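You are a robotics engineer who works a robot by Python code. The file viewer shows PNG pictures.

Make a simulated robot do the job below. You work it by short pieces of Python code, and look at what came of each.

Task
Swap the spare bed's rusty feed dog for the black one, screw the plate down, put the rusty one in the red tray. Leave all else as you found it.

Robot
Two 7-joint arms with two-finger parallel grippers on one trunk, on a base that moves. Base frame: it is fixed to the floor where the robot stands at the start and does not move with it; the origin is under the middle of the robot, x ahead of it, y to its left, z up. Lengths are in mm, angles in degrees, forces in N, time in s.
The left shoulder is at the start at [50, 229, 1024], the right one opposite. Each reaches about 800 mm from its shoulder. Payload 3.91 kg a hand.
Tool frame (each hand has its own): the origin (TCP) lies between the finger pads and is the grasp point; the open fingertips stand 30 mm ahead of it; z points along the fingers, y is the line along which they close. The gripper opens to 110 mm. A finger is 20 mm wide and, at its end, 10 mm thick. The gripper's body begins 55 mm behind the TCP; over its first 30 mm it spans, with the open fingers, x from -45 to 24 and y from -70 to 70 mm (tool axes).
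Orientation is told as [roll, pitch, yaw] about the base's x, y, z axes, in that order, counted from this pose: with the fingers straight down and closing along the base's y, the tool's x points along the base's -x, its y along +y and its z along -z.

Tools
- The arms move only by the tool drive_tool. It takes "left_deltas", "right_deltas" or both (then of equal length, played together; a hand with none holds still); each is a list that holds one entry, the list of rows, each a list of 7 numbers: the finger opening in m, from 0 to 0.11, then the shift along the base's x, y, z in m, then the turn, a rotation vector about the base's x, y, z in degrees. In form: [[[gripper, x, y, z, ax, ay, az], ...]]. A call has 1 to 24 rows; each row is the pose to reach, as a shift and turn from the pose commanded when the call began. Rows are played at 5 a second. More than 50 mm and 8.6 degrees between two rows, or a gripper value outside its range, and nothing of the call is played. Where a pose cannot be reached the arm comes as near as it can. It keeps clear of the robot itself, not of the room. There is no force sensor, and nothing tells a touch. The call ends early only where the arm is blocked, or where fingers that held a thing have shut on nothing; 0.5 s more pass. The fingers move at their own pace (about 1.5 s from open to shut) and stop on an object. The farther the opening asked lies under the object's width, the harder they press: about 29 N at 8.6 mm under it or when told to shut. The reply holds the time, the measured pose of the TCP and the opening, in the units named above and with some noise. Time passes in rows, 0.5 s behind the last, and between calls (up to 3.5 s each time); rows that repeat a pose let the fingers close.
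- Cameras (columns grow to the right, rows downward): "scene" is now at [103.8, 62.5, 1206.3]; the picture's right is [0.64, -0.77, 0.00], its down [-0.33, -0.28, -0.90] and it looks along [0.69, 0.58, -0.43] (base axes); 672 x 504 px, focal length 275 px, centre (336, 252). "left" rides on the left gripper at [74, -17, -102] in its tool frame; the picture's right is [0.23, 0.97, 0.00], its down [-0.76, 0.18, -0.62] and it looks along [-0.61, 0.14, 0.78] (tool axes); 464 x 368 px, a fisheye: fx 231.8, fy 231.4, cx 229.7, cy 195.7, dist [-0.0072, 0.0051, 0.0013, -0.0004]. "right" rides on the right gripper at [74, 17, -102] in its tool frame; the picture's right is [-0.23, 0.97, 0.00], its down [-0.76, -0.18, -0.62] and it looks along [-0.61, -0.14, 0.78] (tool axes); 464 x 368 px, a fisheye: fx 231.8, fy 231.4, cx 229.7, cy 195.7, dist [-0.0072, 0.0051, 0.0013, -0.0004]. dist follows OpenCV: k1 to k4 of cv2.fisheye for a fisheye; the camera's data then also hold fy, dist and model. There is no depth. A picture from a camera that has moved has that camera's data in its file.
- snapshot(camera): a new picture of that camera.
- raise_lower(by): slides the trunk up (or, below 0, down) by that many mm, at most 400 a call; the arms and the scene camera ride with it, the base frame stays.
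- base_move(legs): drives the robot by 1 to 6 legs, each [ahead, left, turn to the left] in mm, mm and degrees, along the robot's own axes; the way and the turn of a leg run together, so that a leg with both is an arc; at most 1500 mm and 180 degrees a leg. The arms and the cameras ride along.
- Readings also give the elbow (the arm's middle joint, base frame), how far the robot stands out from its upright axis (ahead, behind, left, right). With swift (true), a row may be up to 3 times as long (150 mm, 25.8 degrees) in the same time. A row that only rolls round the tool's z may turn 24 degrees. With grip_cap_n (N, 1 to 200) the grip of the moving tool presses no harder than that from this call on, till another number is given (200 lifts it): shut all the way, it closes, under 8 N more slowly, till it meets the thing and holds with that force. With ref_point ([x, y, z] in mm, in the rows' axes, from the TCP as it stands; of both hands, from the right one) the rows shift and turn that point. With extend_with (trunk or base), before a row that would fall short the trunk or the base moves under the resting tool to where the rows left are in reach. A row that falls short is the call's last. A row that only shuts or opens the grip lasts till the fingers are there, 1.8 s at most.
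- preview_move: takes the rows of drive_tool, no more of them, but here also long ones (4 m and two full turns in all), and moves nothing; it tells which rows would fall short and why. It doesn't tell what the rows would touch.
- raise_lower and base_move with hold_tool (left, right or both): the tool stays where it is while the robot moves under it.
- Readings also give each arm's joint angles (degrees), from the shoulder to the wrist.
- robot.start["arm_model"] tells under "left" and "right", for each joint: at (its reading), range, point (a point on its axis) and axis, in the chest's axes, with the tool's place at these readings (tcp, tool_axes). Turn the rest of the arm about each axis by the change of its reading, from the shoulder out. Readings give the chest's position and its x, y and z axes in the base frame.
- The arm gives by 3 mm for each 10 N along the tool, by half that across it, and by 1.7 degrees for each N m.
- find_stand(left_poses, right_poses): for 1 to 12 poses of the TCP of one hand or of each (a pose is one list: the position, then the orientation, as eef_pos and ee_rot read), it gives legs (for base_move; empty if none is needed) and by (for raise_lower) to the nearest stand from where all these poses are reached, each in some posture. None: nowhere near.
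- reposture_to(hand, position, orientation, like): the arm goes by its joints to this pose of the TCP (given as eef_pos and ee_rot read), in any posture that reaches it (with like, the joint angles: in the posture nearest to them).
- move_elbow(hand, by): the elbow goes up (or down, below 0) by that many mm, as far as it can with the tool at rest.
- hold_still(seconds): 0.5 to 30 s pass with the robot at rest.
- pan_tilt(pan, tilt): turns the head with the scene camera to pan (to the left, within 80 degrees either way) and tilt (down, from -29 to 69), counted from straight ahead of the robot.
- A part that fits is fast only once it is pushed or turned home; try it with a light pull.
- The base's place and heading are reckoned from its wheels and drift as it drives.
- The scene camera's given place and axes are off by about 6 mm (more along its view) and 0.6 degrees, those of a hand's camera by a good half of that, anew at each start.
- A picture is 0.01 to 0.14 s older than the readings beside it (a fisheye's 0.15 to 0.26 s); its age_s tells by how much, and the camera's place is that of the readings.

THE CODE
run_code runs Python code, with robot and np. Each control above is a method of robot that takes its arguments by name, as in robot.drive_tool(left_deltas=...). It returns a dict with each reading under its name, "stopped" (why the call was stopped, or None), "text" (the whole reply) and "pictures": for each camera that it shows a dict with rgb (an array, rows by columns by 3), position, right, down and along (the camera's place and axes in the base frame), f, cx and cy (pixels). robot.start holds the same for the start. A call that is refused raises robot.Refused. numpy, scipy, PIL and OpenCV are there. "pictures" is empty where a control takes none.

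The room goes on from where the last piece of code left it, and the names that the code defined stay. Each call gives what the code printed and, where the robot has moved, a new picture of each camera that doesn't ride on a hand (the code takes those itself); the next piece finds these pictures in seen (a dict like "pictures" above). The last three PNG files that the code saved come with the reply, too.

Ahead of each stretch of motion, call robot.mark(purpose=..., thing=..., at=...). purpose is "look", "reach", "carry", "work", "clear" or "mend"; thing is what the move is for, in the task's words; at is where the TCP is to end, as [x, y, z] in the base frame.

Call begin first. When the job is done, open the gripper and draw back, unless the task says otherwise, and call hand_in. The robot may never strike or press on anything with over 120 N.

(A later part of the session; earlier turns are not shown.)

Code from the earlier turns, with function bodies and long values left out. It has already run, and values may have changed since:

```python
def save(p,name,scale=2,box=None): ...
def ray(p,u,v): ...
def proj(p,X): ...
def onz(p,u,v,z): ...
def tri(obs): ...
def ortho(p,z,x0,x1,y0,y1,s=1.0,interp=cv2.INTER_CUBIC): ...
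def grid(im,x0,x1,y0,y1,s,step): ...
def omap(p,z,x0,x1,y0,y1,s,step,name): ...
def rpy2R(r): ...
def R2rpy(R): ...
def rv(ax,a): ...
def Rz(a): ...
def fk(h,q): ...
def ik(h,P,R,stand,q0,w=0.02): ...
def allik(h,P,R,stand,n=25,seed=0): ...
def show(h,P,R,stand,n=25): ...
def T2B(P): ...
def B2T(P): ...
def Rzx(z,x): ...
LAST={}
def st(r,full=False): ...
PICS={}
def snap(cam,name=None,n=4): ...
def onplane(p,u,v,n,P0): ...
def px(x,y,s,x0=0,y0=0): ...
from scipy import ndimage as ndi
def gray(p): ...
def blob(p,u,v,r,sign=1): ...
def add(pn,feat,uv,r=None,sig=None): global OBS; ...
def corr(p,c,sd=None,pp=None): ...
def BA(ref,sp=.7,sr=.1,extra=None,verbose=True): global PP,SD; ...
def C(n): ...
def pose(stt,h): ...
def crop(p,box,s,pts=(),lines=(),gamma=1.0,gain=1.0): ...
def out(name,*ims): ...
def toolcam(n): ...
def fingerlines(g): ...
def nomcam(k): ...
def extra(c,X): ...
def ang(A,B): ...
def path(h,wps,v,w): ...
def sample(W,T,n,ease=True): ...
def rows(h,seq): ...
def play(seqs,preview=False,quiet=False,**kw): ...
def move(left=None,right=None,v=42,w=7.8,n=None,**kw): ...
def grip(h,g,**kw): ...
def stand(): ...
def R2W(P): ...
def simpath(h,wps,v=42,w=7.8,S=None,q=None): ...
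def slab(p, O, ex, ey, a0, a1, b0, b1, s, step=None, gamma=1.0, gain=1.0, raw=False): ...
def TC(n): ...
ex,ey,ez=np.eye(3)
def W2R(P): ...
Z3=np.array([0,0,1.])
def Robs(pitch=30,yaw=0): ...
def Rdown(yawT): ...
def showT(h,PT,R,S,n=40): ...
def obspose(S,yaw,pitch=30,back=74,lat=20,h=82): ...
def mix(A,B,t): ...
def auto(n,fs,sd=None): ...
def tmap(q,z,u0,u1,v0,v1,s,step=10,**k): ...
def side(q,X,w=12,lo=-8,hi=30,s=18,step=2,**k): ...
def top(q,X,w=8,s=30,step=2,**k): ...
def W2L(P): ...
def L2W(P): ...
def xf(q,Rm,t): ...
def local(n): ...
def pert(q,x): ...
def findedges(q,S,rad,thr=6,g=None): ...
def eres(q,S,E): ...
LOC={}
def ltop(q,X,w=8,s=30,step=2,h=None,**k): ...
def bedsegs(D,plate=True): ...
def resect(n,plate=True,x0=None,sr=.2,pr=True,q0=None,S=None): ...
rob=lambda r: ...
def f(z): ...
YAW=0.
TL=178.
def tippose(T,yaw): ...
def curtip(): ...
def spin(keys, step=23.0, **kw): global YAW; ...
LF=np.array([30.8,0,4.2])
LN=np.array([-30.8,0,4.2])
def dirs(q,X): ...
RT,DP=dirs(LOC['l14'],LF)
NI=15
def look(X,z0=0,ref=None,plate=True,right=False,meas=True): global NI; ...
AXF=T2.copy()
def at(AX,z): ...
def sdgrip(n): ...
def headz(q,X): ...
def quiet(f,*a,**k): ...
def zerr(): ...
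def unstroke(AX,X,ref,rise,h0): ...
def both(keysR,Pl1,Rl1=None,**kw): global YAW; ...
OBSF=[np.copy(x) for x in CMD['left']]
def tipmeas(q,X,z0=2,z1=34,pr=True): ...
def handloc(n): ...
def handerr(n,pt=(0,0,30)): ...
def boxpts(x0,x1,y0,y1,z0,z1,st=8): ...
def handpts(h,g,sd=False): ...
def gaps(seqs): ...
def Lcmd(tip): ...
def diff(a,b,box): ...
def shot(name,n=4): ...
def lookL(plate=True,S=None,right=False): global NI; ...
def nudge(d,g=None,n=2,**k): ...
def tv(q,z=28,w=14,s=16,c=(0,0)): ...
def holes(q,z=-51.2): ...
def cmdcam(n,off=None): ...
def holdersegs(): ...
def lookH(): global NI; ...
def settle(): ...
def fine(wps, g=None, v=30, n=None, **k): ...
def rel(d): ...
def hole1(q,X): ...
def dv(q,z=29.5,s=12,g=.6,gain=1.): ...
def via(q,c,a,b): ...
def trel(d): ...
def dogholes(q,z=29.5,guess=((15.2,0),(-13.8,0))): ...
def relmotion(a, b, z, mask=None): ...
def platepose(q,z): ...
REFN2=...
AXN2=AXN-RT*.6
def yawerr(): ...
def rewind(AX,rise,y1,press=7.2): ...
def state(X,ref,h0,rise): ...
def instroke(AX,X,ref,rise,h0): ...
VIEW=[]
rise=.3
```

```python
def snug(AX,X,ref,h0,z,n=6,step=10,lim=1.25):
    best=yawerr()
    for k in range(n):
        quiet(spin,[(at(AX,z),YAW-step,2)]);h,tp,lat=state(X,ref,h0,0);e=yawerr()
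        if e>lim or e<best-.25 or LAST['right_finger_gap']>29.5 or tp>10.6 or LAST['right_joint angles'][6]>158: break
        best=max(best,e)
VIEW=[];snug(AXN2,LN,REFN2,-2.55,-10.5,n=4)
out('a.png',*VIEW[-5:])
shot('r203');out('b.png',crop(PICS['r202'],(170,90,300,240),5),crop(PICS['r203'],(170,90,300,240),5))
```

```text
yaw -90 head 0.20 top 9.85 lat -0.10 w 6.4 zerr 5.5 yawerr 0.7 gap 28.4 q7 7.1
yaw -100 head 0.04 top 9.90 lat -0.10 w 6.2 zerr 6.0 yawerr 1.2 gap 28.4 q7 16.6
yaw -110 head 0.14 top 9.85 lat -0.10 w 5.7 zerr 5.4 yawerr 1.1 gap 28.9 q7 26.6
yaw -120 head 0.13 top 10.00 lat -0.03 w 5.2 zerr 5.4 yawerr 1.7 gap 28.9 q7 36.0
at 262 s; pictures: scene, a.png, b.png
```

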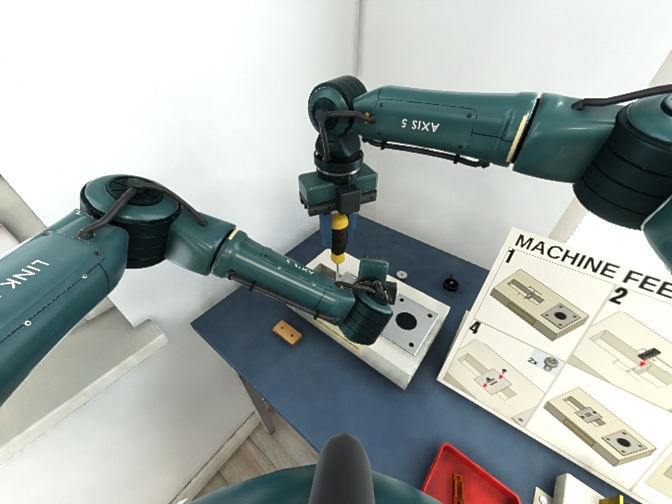

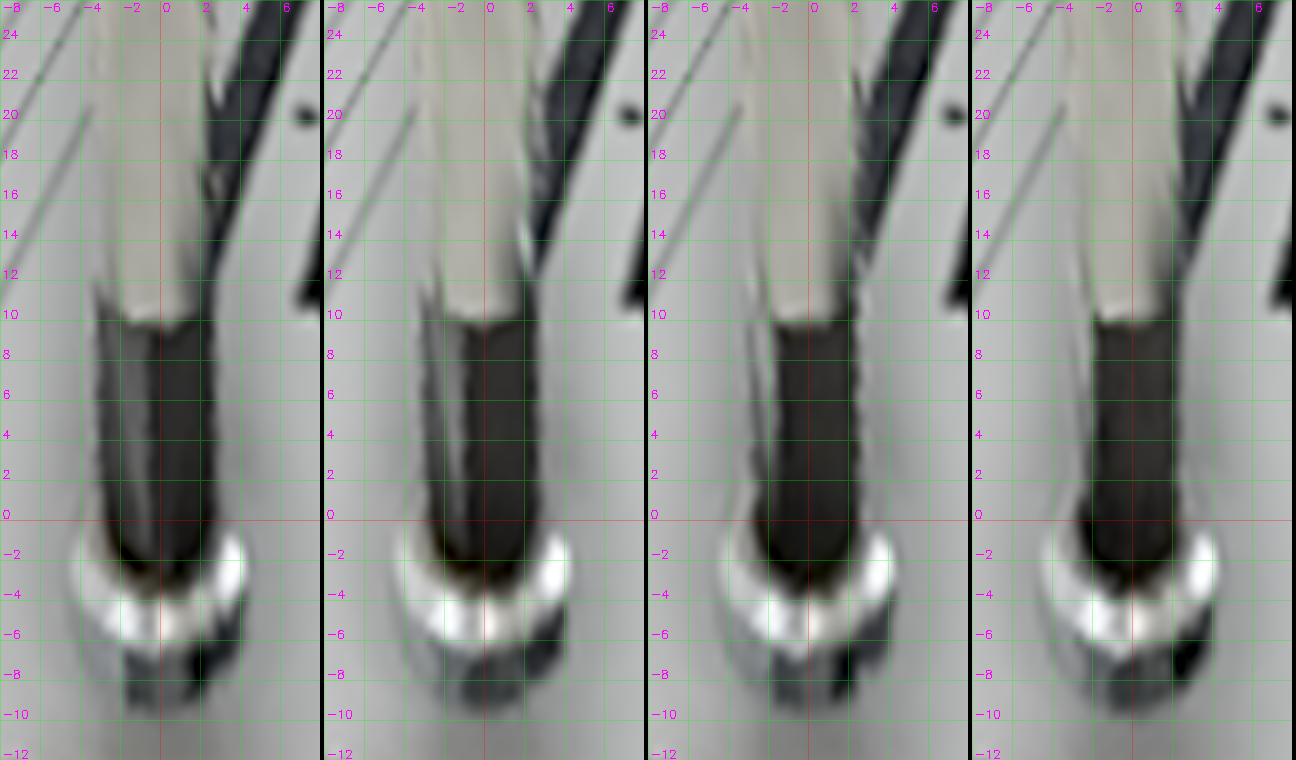

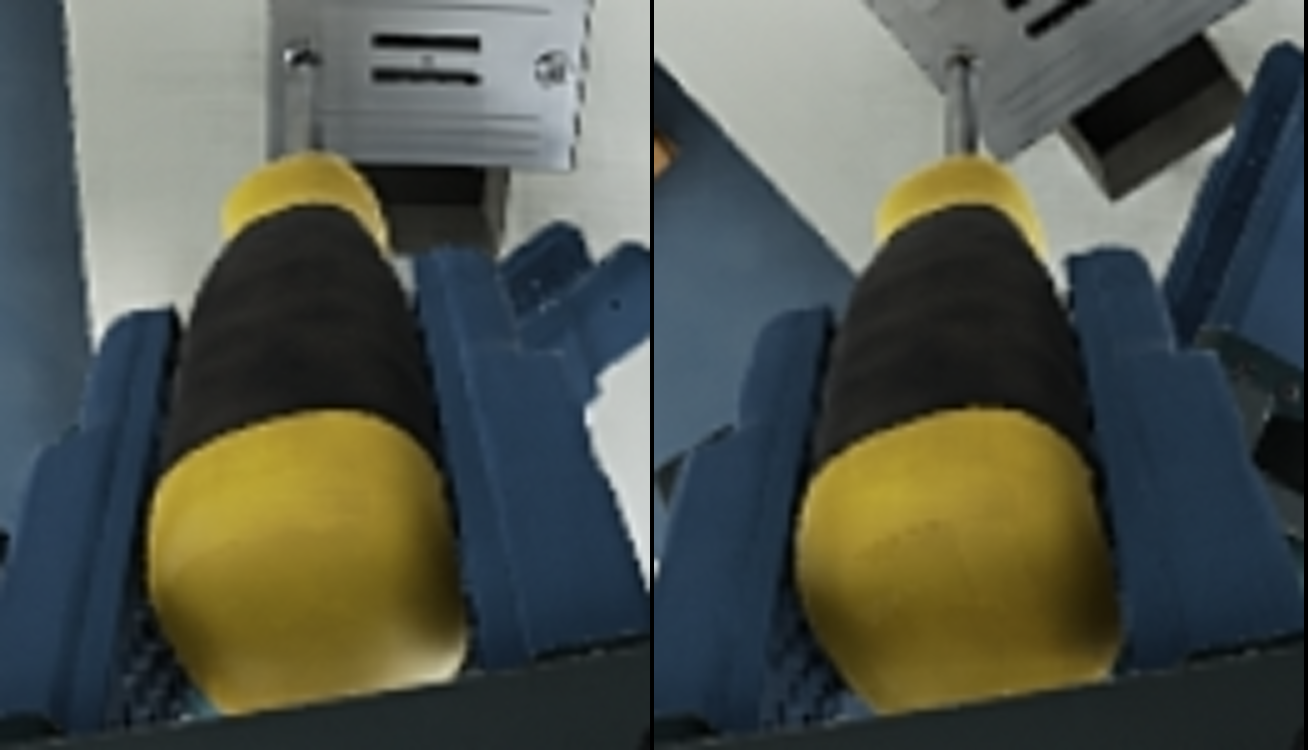

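```python
robot.mark(purpose='reach',thing='far plate screw with the screwdriver',at=(at(AXF,10)+Z3*TL).round().tolist())
quiet(spin,[(at(AXN2,-7),YAW+4,1),(at(AXN2,-2),YAW+5,1),(at(AXN2,8),YAW+5,1)])
keys=[(at(AXF,15),55,9),(at(AXF,10.2),65,2),(at(AXF,10),65,1)]
r=both(keys,[(OBSF[0],None)],swift=True);settle()
VIEW=[];q=look(LF,8,right=True);REFF2='l%d'%(NI-1);print(headz(q,LF)+2.62,sdgrip('r%d'%(NI-1)))
out('a.png',side(LOC['l109'],LN,w=8,lo=-12,hi=30,s=20,gamma=.6),side(q,LF,w=8,lo=-12,hi=30,s=20,gamma=.6))
out('b.png',crop(PICS['r109'],(170,80,300,240),5),crop(PICS['r%d'%(NI-1)],(170,80,300,240),5))
```

```text
left [781.3, 519.0, 888.9] [59.9, 0.2, -54.0] gap 15.1 q [85, 0, -116, 83, 21, -66, 17] elbT [ 533.  487. 1119.]
right [721.4, 556.7, 1032.1] [0.0, -0.2, 76.0] gap 28.9 q [97, 4, -89, 58, -85, 96, -158] elbT [ 775.  113. 1190.]
t 266.0 base [320.1, 177.2, 44.0] chest [320.4, 179.1, 1152.0]
!! ["left joints allow a turn about the tool's z of: [220.0, -220.0]", "right joints allow a turn about the tool's z of: [330.0, -10.0]"] None
  err left [0.25 0.86 1.42] [0.1 0.2 0. ]
  err right [ 0.19 -2.09  0.9 ] [ 0.19 -0.05  0.  ]
l131 [-3.39  0.49 -0.95 -0.05 -0.    0.06] n 122 med px 0.13
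r131 [-0.18  0.82  1.62  0.01 -0.04  0.08] n 228 med px 0.23
l131 yaw 65 cmd tip [-0.76 -0.21 10.  ] lat -0.27 top 27.00 width 4.55
3.604414516171704 [16.   74.4  98.9  -2.15]
at 266 s; pictures: scene, a.png, b.png
```

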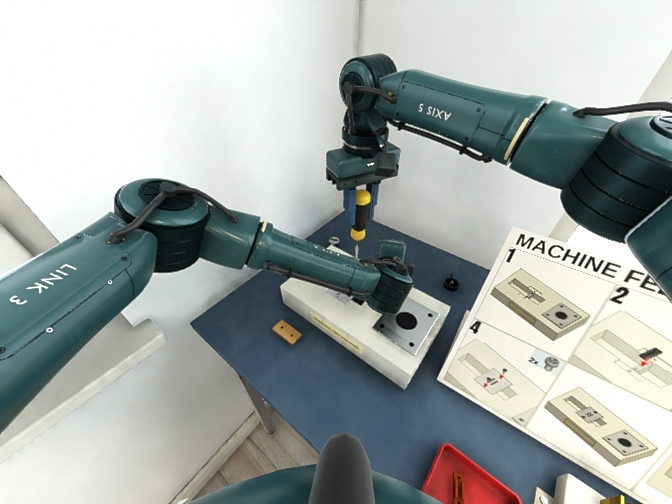

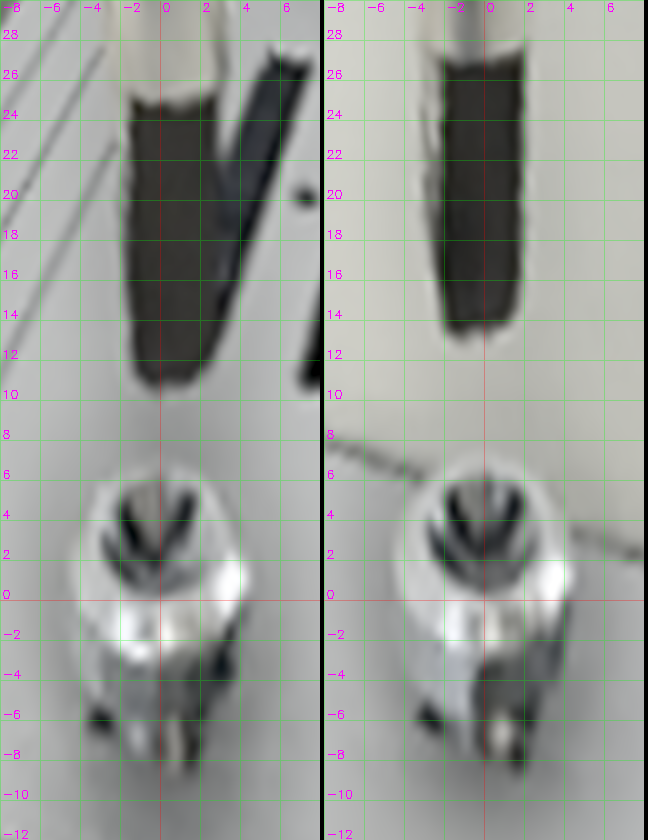

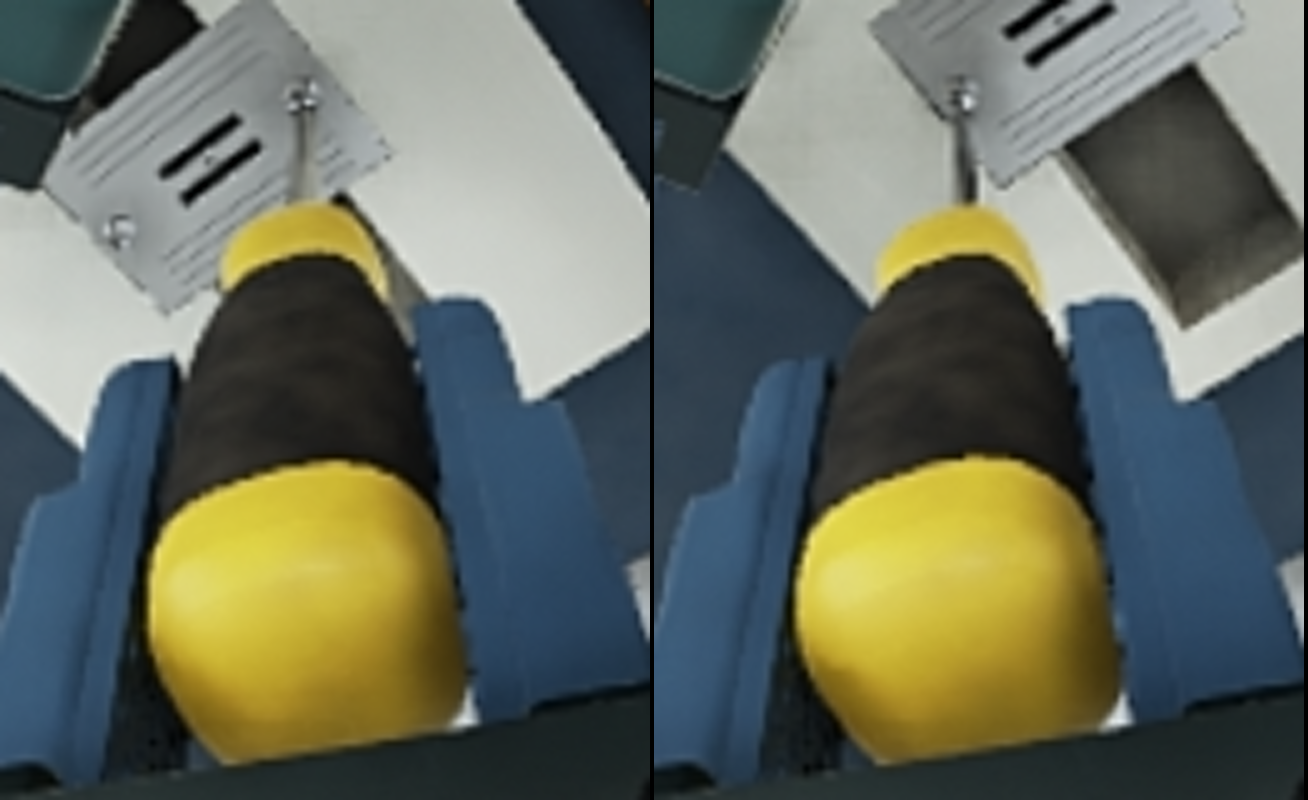

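```python
out('a.png',*[slab(TC(n),[0,0,0],ey,-ez,-12,12,-205,-95,8,5) for n in('r24','r44','r109','r131')])
for n in('r109','r131'): handerr(n,(0,0,178))
def shaftline(q,X):
    im=side(q,X,w=25,lo=20,hi=125,s=6,step=10);return im
out('b.png',shaftline(LOC['l109'],LN),shaftline(LOC['l131'],LF))
```

```text
r109 point [-31.94  -1.37  16.16] minus cmd [ 0.34 -0.77  1.96] rot [ 0.05 -0.07 -0.06]
r131 point [30.78 -2.01 17.15] minus cmd [ 0.99 -1.26  2.95] rot [ 0.08 -0.18 -0.  ]
at 266 s; pictures: a.png, b.png
```

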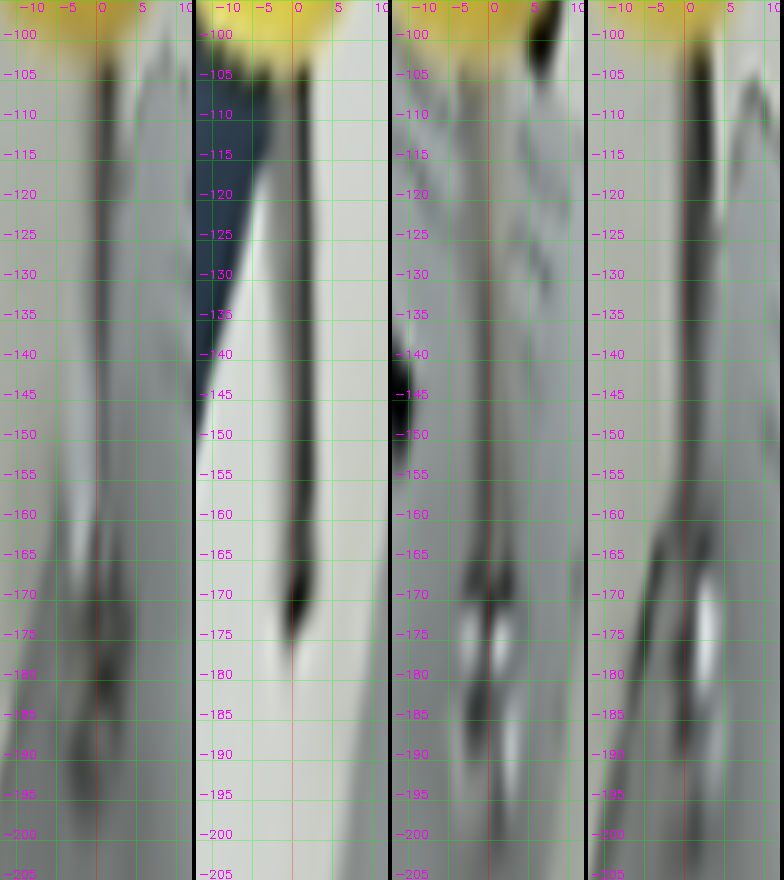

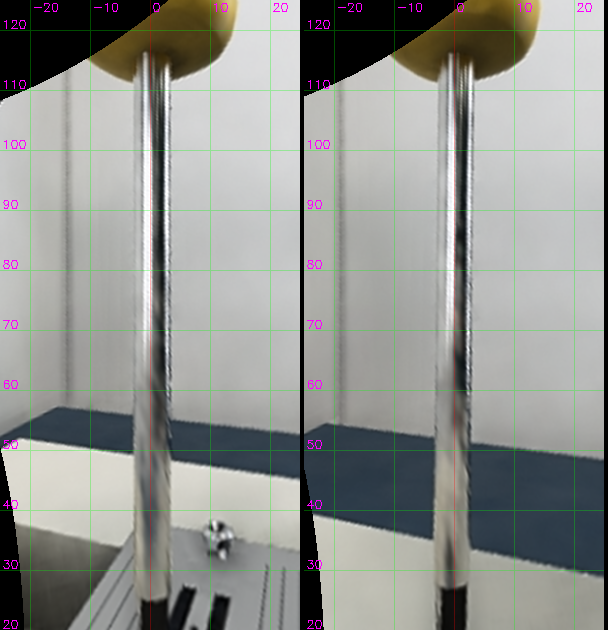

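```python
ECC=np.array([-2.3,0.])
AXF2=curtip()+RT*.4-DP*1.0;AXF2[2]=AXF[2];print(W2L(AXF2)-LF,W2L(AXF)-LF)
_spin=spin
def spin(keys,**kw):
    try: return _spin(keys,**kw)
    except robot.Refused: return _spin(keys,swift=True,**kw)
robot.mark(purpose='work',thing='far plate screw',at=(at(AXF2,-7)+Z3*TL).round().tolist())
rise=3.3;VIEW=[]
quiet(spin,[(at(AXF2,rise+4),65,1),(at(AXF2,rise+.5),65,1),(at(AXF2,rise-7.2),65,3)]);h,tp,lat=state(LF,REFF2,-2.62,rise)
if abs(h-3.4)<.6 and tp-h<11.5 and abs(lat)<.7:
    quiet(spin,[(at(AXF2,rise-.6-7.2),-250)]);h,tp,lat=state(LF,REFF2,-2.62,rise)
out('a.png',*VIEW)
```

```text
[-0.87  0.63  0.  ] [-0.76 -0.21  0.  ]
yaw 65 head 3.58 top 14.90 lat 0.15 w 5.2 zerr 2.3 yawerr -0.2 gap 28.9 q7 -157.8
yaw -250 head 2.85 top 13.60 lat -0.05 w 6.1 zerr 3.3 yawerr -0.4 gap 28.9 q7 155.7
at 271 s; pictures: scene, a.png
```

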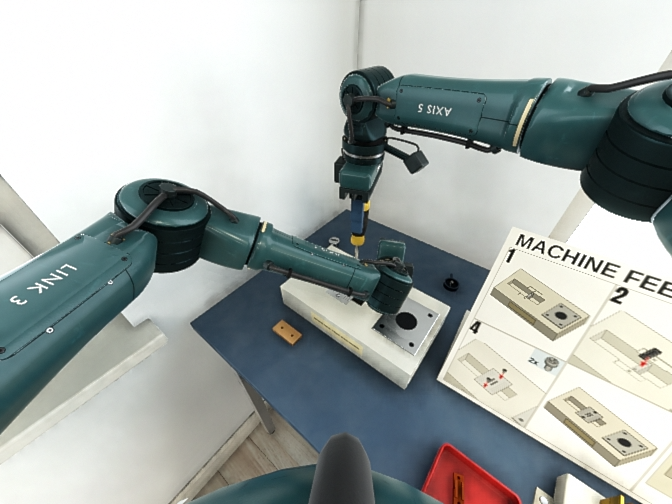

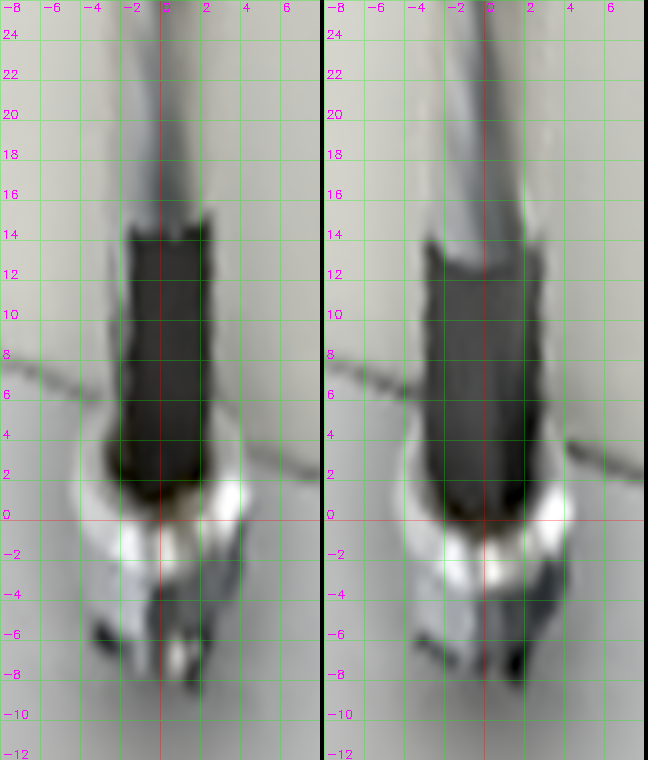

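```python
rise=2.75;VIEW=[];H0=-2.5
for k in range(3):
    h=instroke(AXF2,LF,REFF2,rise,H0)
    if h is None or not .25<rise-h<1: break
    rise=h
print(rise);out('a.png',*VIEW[-5:])
```

```text
yaw 24 head 2.79 top 16.15 lat -1.20 w 6.0 zerr 1.8 yawerr -0.5 gap 28.9 q7 -116.6
2.75
at 275 s; pictures: scene, a.png
```

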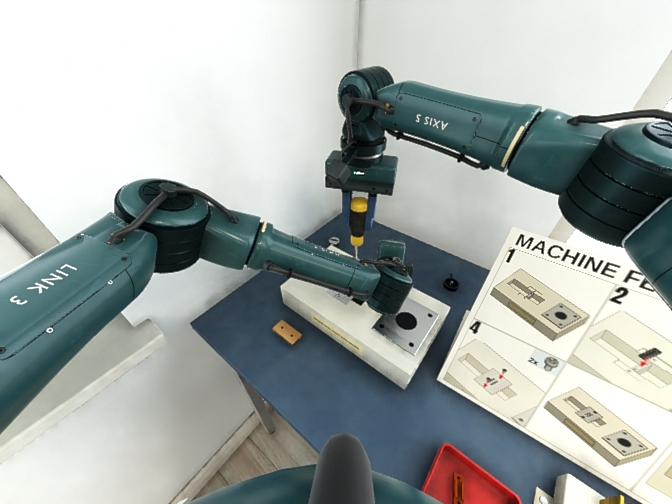

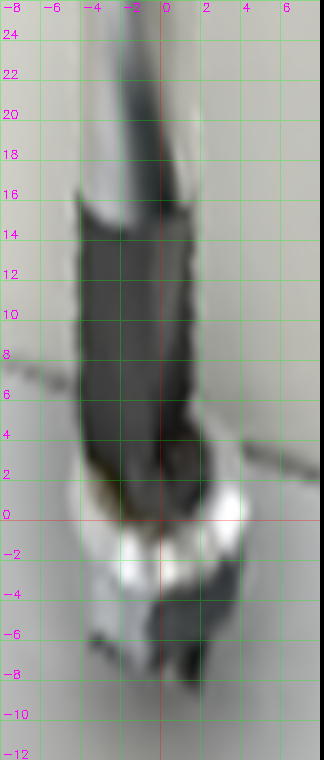

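```python
settle();h,tp,lat=state(LF,REFF2,H0,rise)
if abs(lat)>.5:
    AXF2=AXF2-RT*lat*.9
    robot.mark(purpose='mend',thing='far plate screw',at=(at(AXF2,rise-7.2)+Z3*TL).round().tolist())
    quiet(spin,[(at(AXF2,rise-6),YAW,1),(at(AXF2,rise-7.5),YAW,1),(at(AXF2,rise-7.6),YAW,1)]);h,tp,lat=state(LF,REFF2,H0,rise)
out('a.png',*VIEW[-3:])
```

```text
yaw 24 head 2.85 top 18.70 lat 0.85 w 3.7 zerr 1.8 yawerr -0.5 gap 28.9 q7 -116.6
yaw 24 head 2.83 top 13.85 lat -0.08 w 6.0 zerr 2.2 yawerr -0.4 gap 28.9 q7 -116.7
at 276 s; pictures: scene, a.png
```

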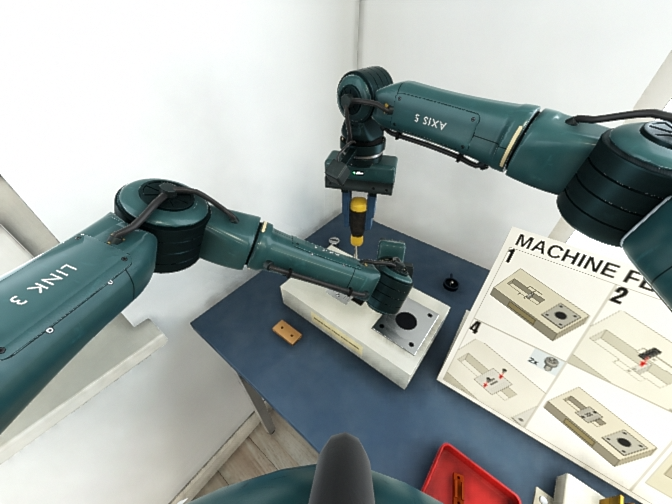

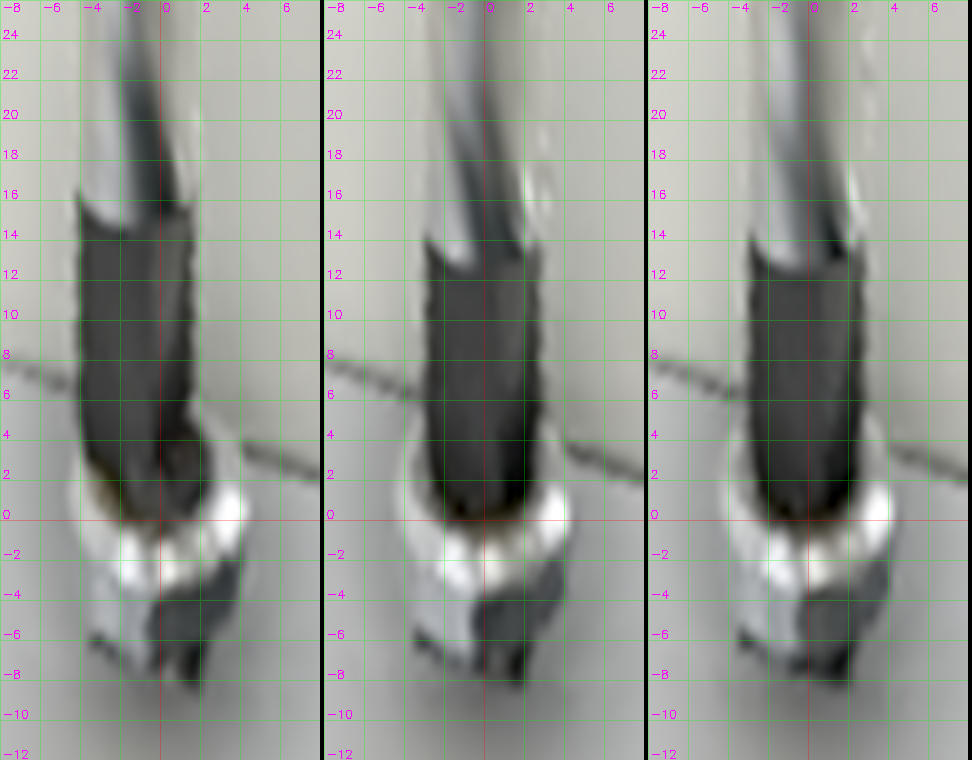

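```python
AXF2=AXF2+RT*(.77+.6);ECC=np.array([-2.3,.4])
def state(X,ref,h0,rise):
    q=quiet(look,X,3+rise,ref,meas=False);h=headz(q,X)-h0
    s=20;im=side(q,X,w=7,lo=h+4,hi=h+18,s=s,step=None,raw=True).mean(2);zs=h+18-np.arange(im.shape[0])/s;xs=-7+np.arange(im.shape[1])/s
    pf=im[(zs<h+8.5)&(zs>h+5.5)].mean(0);c=int(np.argmin(ndi.uniform_filter1d(pf,90,mode='constant',cval=200)));l=r=c
    while pf[l]<85 and l>0:l-=1
    while pf[r]<85 and r<len(pf)-1:r+=1
    col=np.percentile(im[:,l+15:r-15],80,axis=1);t=len(col)-1
    while col[t]<85 and t>0:t-=1
    lat,tp=(xs[l]+xs[r])/2,zs[t]
    print('yaw',YAW,'head %.2f top %.2f lat %.2f w %.1f'%(h,tp,lat,xs[r]-xs[l]),'zerr',zerr(),'yawerr',yawerr(),'gap',LAST['right_finger_gap'],'q7',LAST['right_joint angles'][6]);return h,tp,lat
def rewind(AX,rise,y1,press=7.6):
    quiet(spin,[(at(AX,rise-2),YAW,1),(at(AX,rise+1.6),YAW,1),(at(AX,rise+2),YAW+3,1),(at(AX,rise+2),y1),(at(AX,rise-1.5),y1,1),(at(AX,rise-press+1.5),y1,1),(at(AX,rise-press),y1,1)])
robot.mark(purpose='work',thing='far plate screw',at=(at(AXF2,-7)+Z3*TL).round().tolist())
VIEW=[];quiet(spin,[(at(AXF2,rise-7.6),YAW-20,1),(at(AXF2,rise-.6-7.6),-250,11)]);h=state(LF,REFF2,H0,rise)[0]
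for k in range(2):
    if h is None or not .25<rise-h<1: break
    rise=h;h=instroke(AXF2,LF,REFF2,rise,H0)
print(rise,h);out('a.png',*VIEW[-5:])
```

```text
yaw -250 head 1.95 top 13.05 lat 0.05 w 6.1 zerr 1.6 yawerr -0.3 gap 29.1 q7 155.8
yaw 24 head 1.98 top 12.28 lat -0.05 w 6.0 zerr 3.2 yawerr -0.4 gap 29.1 q7 -116.5
yaw -250 head 1.41 top 12.31 lat 0.07 w 6.0 zerr 3.7 yawerr -0.3 gap 29.1 q7 155.8
yaw 24 head 1.46 top 12.61 lat 0.00 w 6.0 zerr 2.7 yawerr -0.1 gap 28.9 q7 -116.7
yaw -250 head 0.83 top 11.73 lat 0.07 w 6.0 zerr 1.3 yawerr -0.2 gap 28.9 q7 155.8
1.412635628620345 0.8252078426060336
at 293 s; pictures: scene, a.png
```

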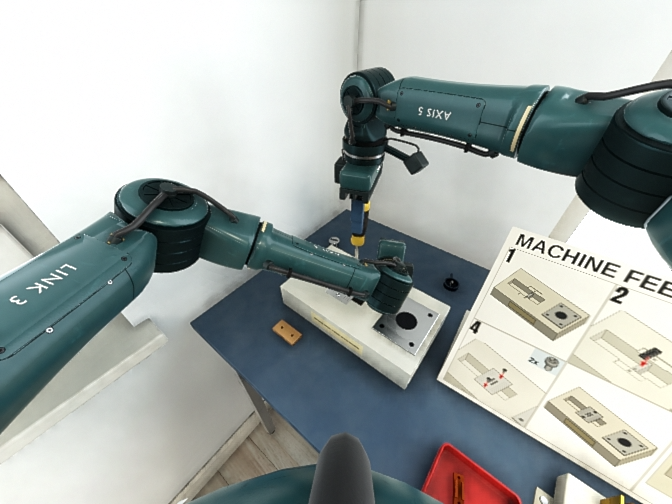

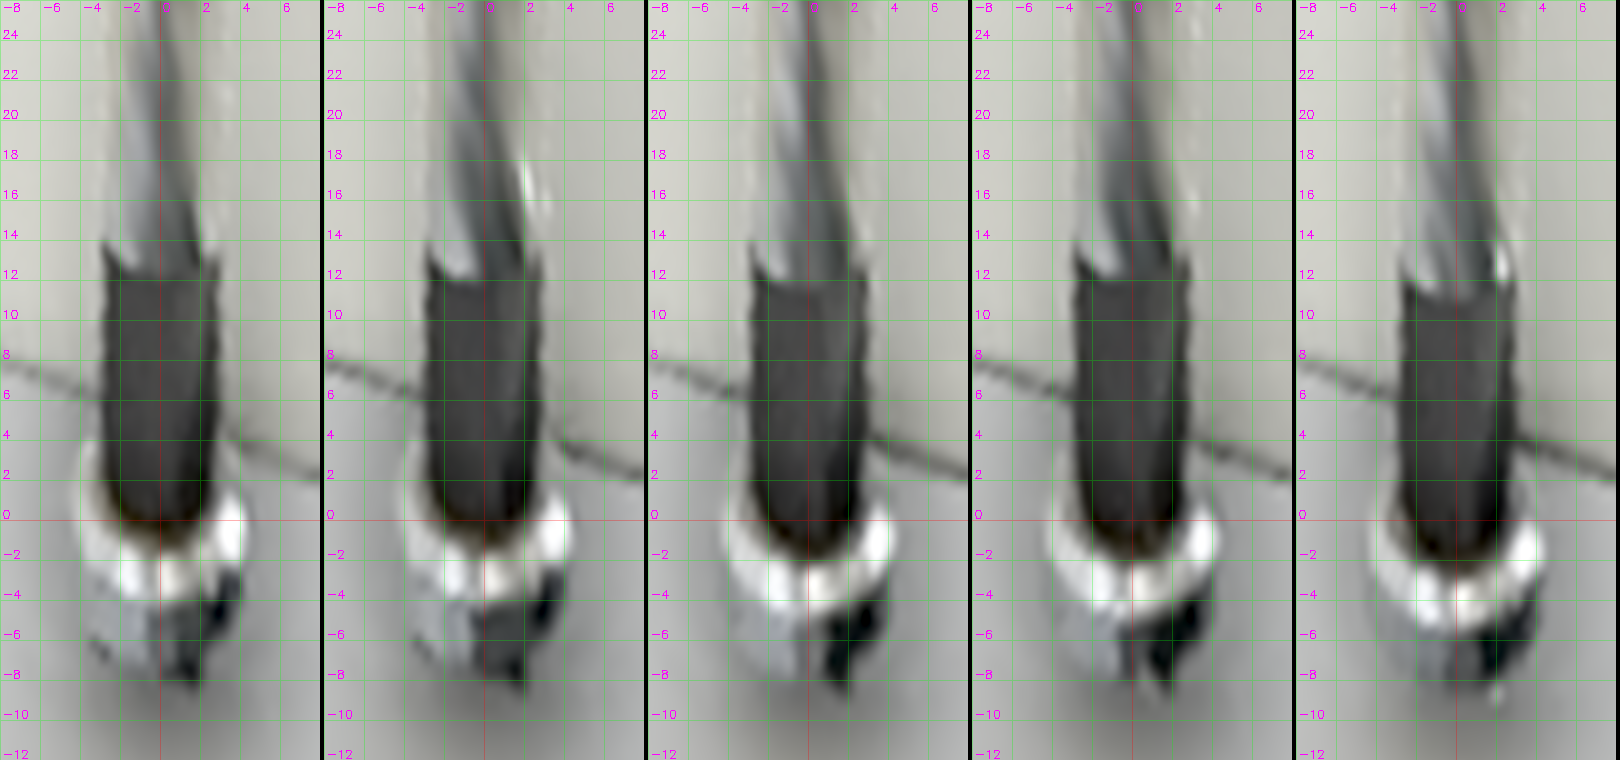

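```python
VIEW=[];rise=.85
rewind(AXF2,rise,24,10);h,tp,lat=state(LF,REFF2,H0,rise)
if abs(lat)<.8:
  for y in(-205,-250):
    quiet(spin,[(at(AXF2,rise-.56*(24-y)/274-10),y)]);h,tp,lat=state(LF,REFF2,H0,.3)
    if yawerr()>.45: break
out('a.png',*VIEW[-3:],side(LOC['l17'],LF,w=8,lo=-12,hi=26,s=20,gamma=.6))
```

```text
yaw 24 head 0.72 top 11.22 lat -0.02 w 6.2 zerr 6.1 yawerr -0.3 gap 29.3 q7 -116.7
yaw -205 head 0.36 top 18.26 lat 0.55 w 4.6 zerr 5.4 yawerr 0.2 gap 28.8 q7 110.6
yaw -250 head 0.26 top 10.96 lat -0.00 w 6.2 zerr 4.9 yawerr 0.1 gap 28.8 q7 155.6
at 300 s; pictures: scene, a.png
```

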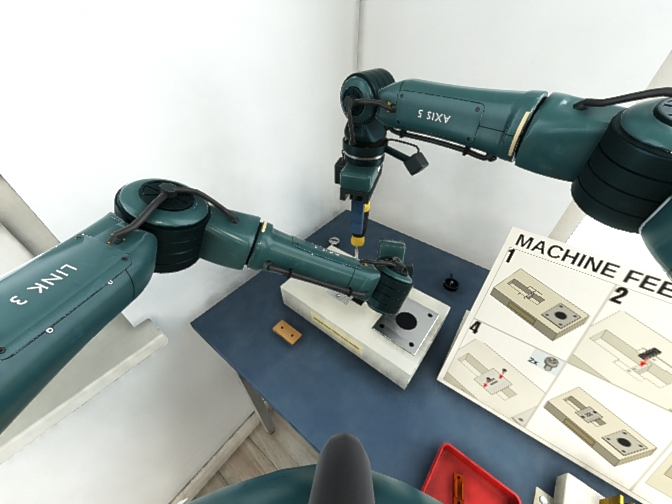

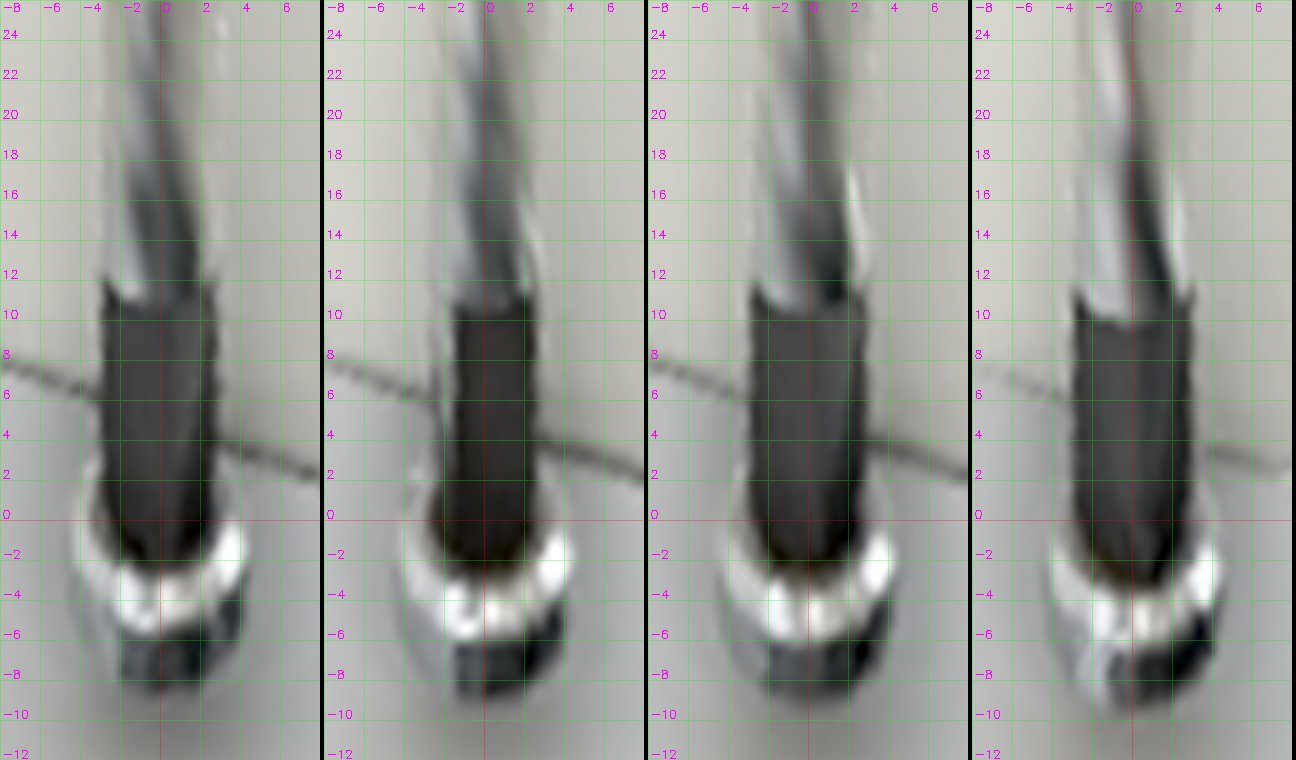

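```python
VIEW=[];rise=.3
rewind(AXF2,rise,24,10.8);h,tp,lat=state(LF,REFF2,H0,rise)
if abs(lat)<.8:
    best=-1
    while YAW>-200:
        quiet(spin,[(at(AXF2,-10.7),YAW-(22 if best<.55 else 10),2)]);h,tp,lat=state(LF,REFF2,H0,0);e=yawerr()
        if e>1.35 or e<best-.35 or LAST['right_finger_gap']>29.6: break
        best=max(best,e)
out('a.png',*VIEW[-5:])
shot('r204');out('b.png',crop(PICS['r203'],(170,90,300,240),5),crop(PICS['r204'],(170,90,300,240),5))
```

```text
yaw 24 head 0.19 top 10.69 lat -0.10 w 6.1 zerr 6.5 yawerr 0.0 gap 29.1 q7 -116.7
yaw 2 head 0.16 top 10.51 lat -0.05 w 6.3 zerr 5.8 yawerr -0.1 gap 28.8 q7 -94.8
yaw -20 head 0.18 top 16.73 lat 0.52 w 4.5 zerr 5.9 yawerr 0.0 gap 28.8 q7 -73.2
yaw -42 head 0.06 top 10.31 lat -0.17 w 5.0 zerr 7.1 yawerr -0.0 gap 28.8 q7 -51.5
yaw -64 head 0.08 top 10.43 lat -0.15 w 6.1 zerr 6.1 yawerr 0.5 gap 28.8 q7 -29.7
yaw -86 head 0.10 top 10.55 lat -0.15 w 6.4 zerr 6.0 yawerr 0.7 gap 28.8 q7 -8.4
yaw -96 head 0.07 top 10.47 lat -0.18 w 6.2 zerr 6.0 yawerr 1.0 gap 28.8 q7 1.3
yaw -106 head 0.13 top 11.63 lat 0.57 w 4.5 zerr 5.4 yawerr 1.1 gap 28.8 q7 11.0
yaw -116 head 0.08 top 10.63 lat 0.32 w 4.7 zerr 5.4 yawerr 1.2 gap 29.2 q7 21.0
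yaw -126 head 0.14 top 10.84 lat 0.03 w 4.8 zerr 5.4 yawerr 1.5 gap 29.2 q7 30.7
at 311 s; pictures: scene, a.png, b.png
```

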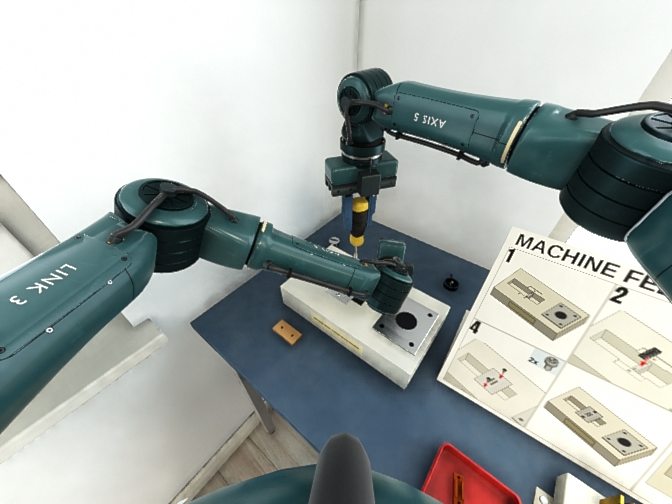

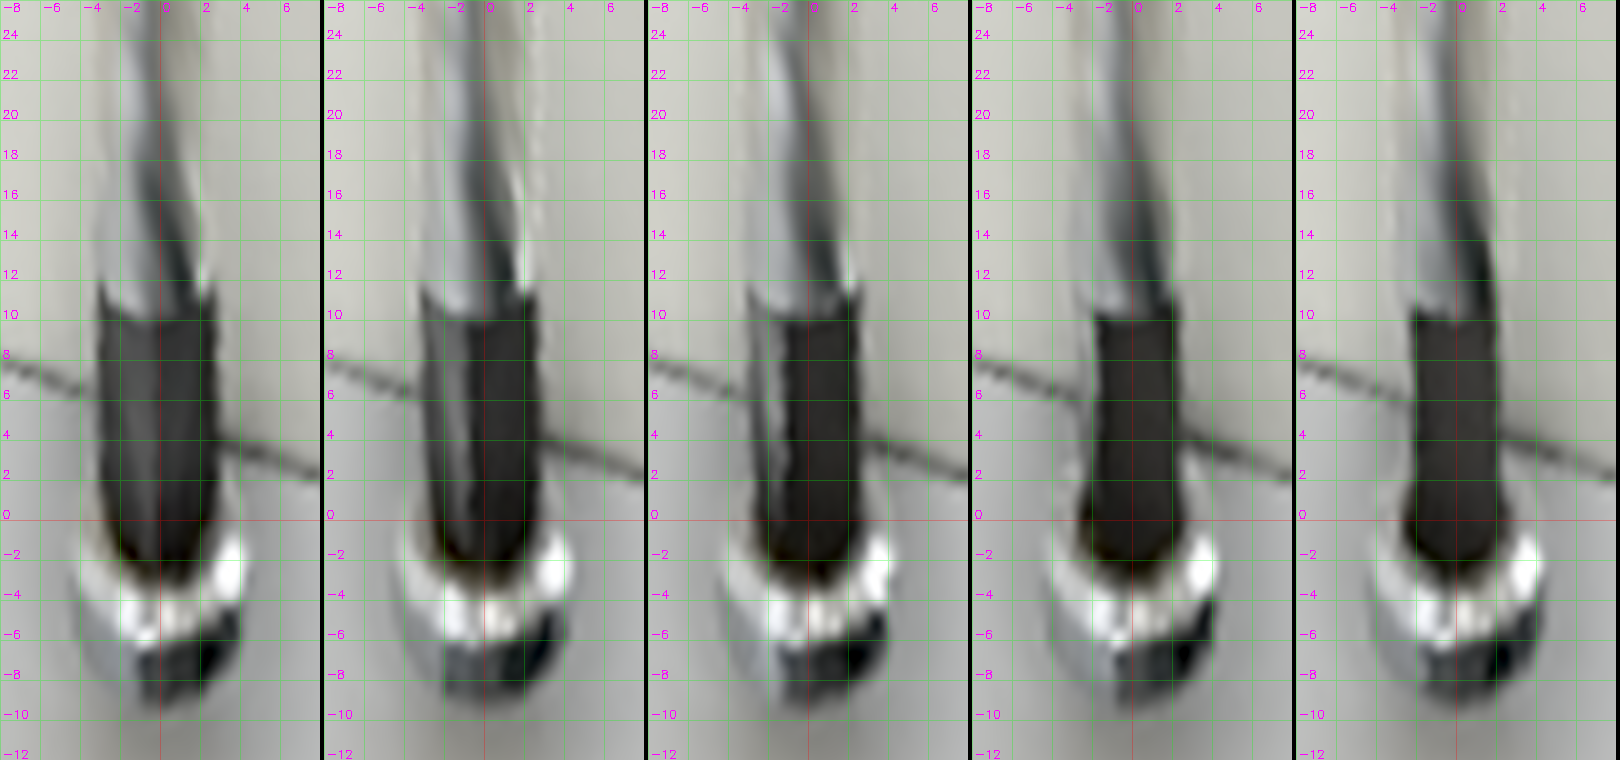

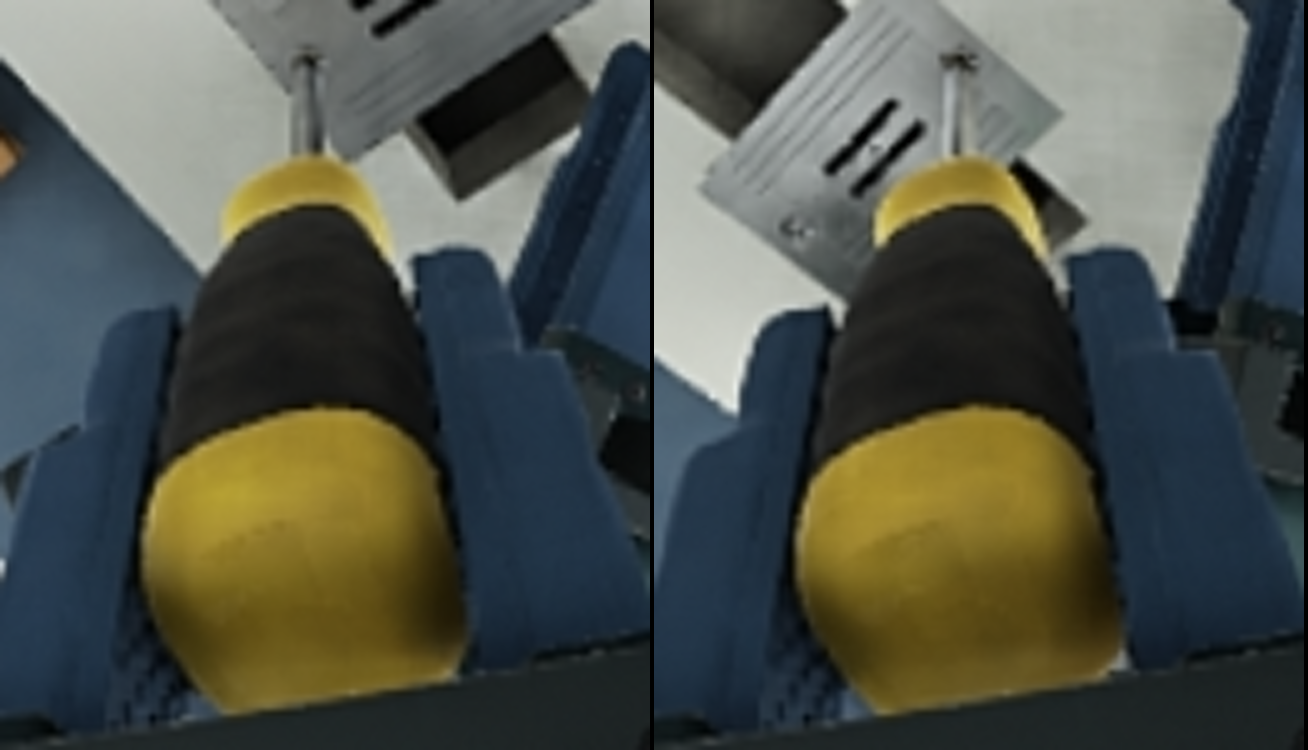

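```python
robot.mark(purpose='clear',thing='screwdriver out of the far screw',at=tippose(at(AXF2,25),YAW+5)[0].round(0).tolist())
r=quiet(spin,[(at(AXF2,-7),YAW+4,1),(at(AXF2,-2),YAW+5,1),(at(AXF2,8),YAW+5,1),(at(AXF2,25),YAW+5,1)])
st(r)
p=shot('l205')
uv=proj(p,T2B([785,412,839]))[0];print(uv)
b=(int(uv[0])-90,int(uv[1])-60,int(uv[0])+90,int(uv[1])+45)
out('a.png',crop(p,(0,0,464,368),2))
out('b.png',crop(p,b,6))
```

```text
left [778.7, 518.4, 889.0] [59.9, 0.2, -54.0] gap 15.1 q [85, 0, -116, 83, 21, -66, 17] elbT [ 533.  487. 1119.]
right [721.1, 561.2, 1047.0] [0.1, -0.2, -110.3] gap 29.2 q [101, 3, -92, 55, -81, 95, 26] elbT [ 770.  118. 1210.]
t 312.4 base [320.1, 177.2, 44.0] chest [319.6, 178.8, 1151.9]
[84.61 12.5 ]
Traceback (most recent call last):
  File "code111", line 8, in <module>
    out('b.png',crop(p,b,6))
                ~~~~^^^^^^^
  File "code13", line 7, in crop
    im=cv2.resize(a,None,fx=s,fy=s,interpolation=cv2.INTER_CUBIC).clip(0,255).astype(np.uint8).copy()
       ~~~~~~~~~~^^^^^^^^^^^^^^^^^^^^^^^^^^^^^^^^^^^^^^^^^^^^^^^^
cv2.error: OpenCV(4.12.0) /io/opencv/modules/imgproc/src/resize.cpp:4208: error: (-215:Assertion failed) !ssize.empty() in function 'resize'
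at 312 s; pictures: scene, a.png
```

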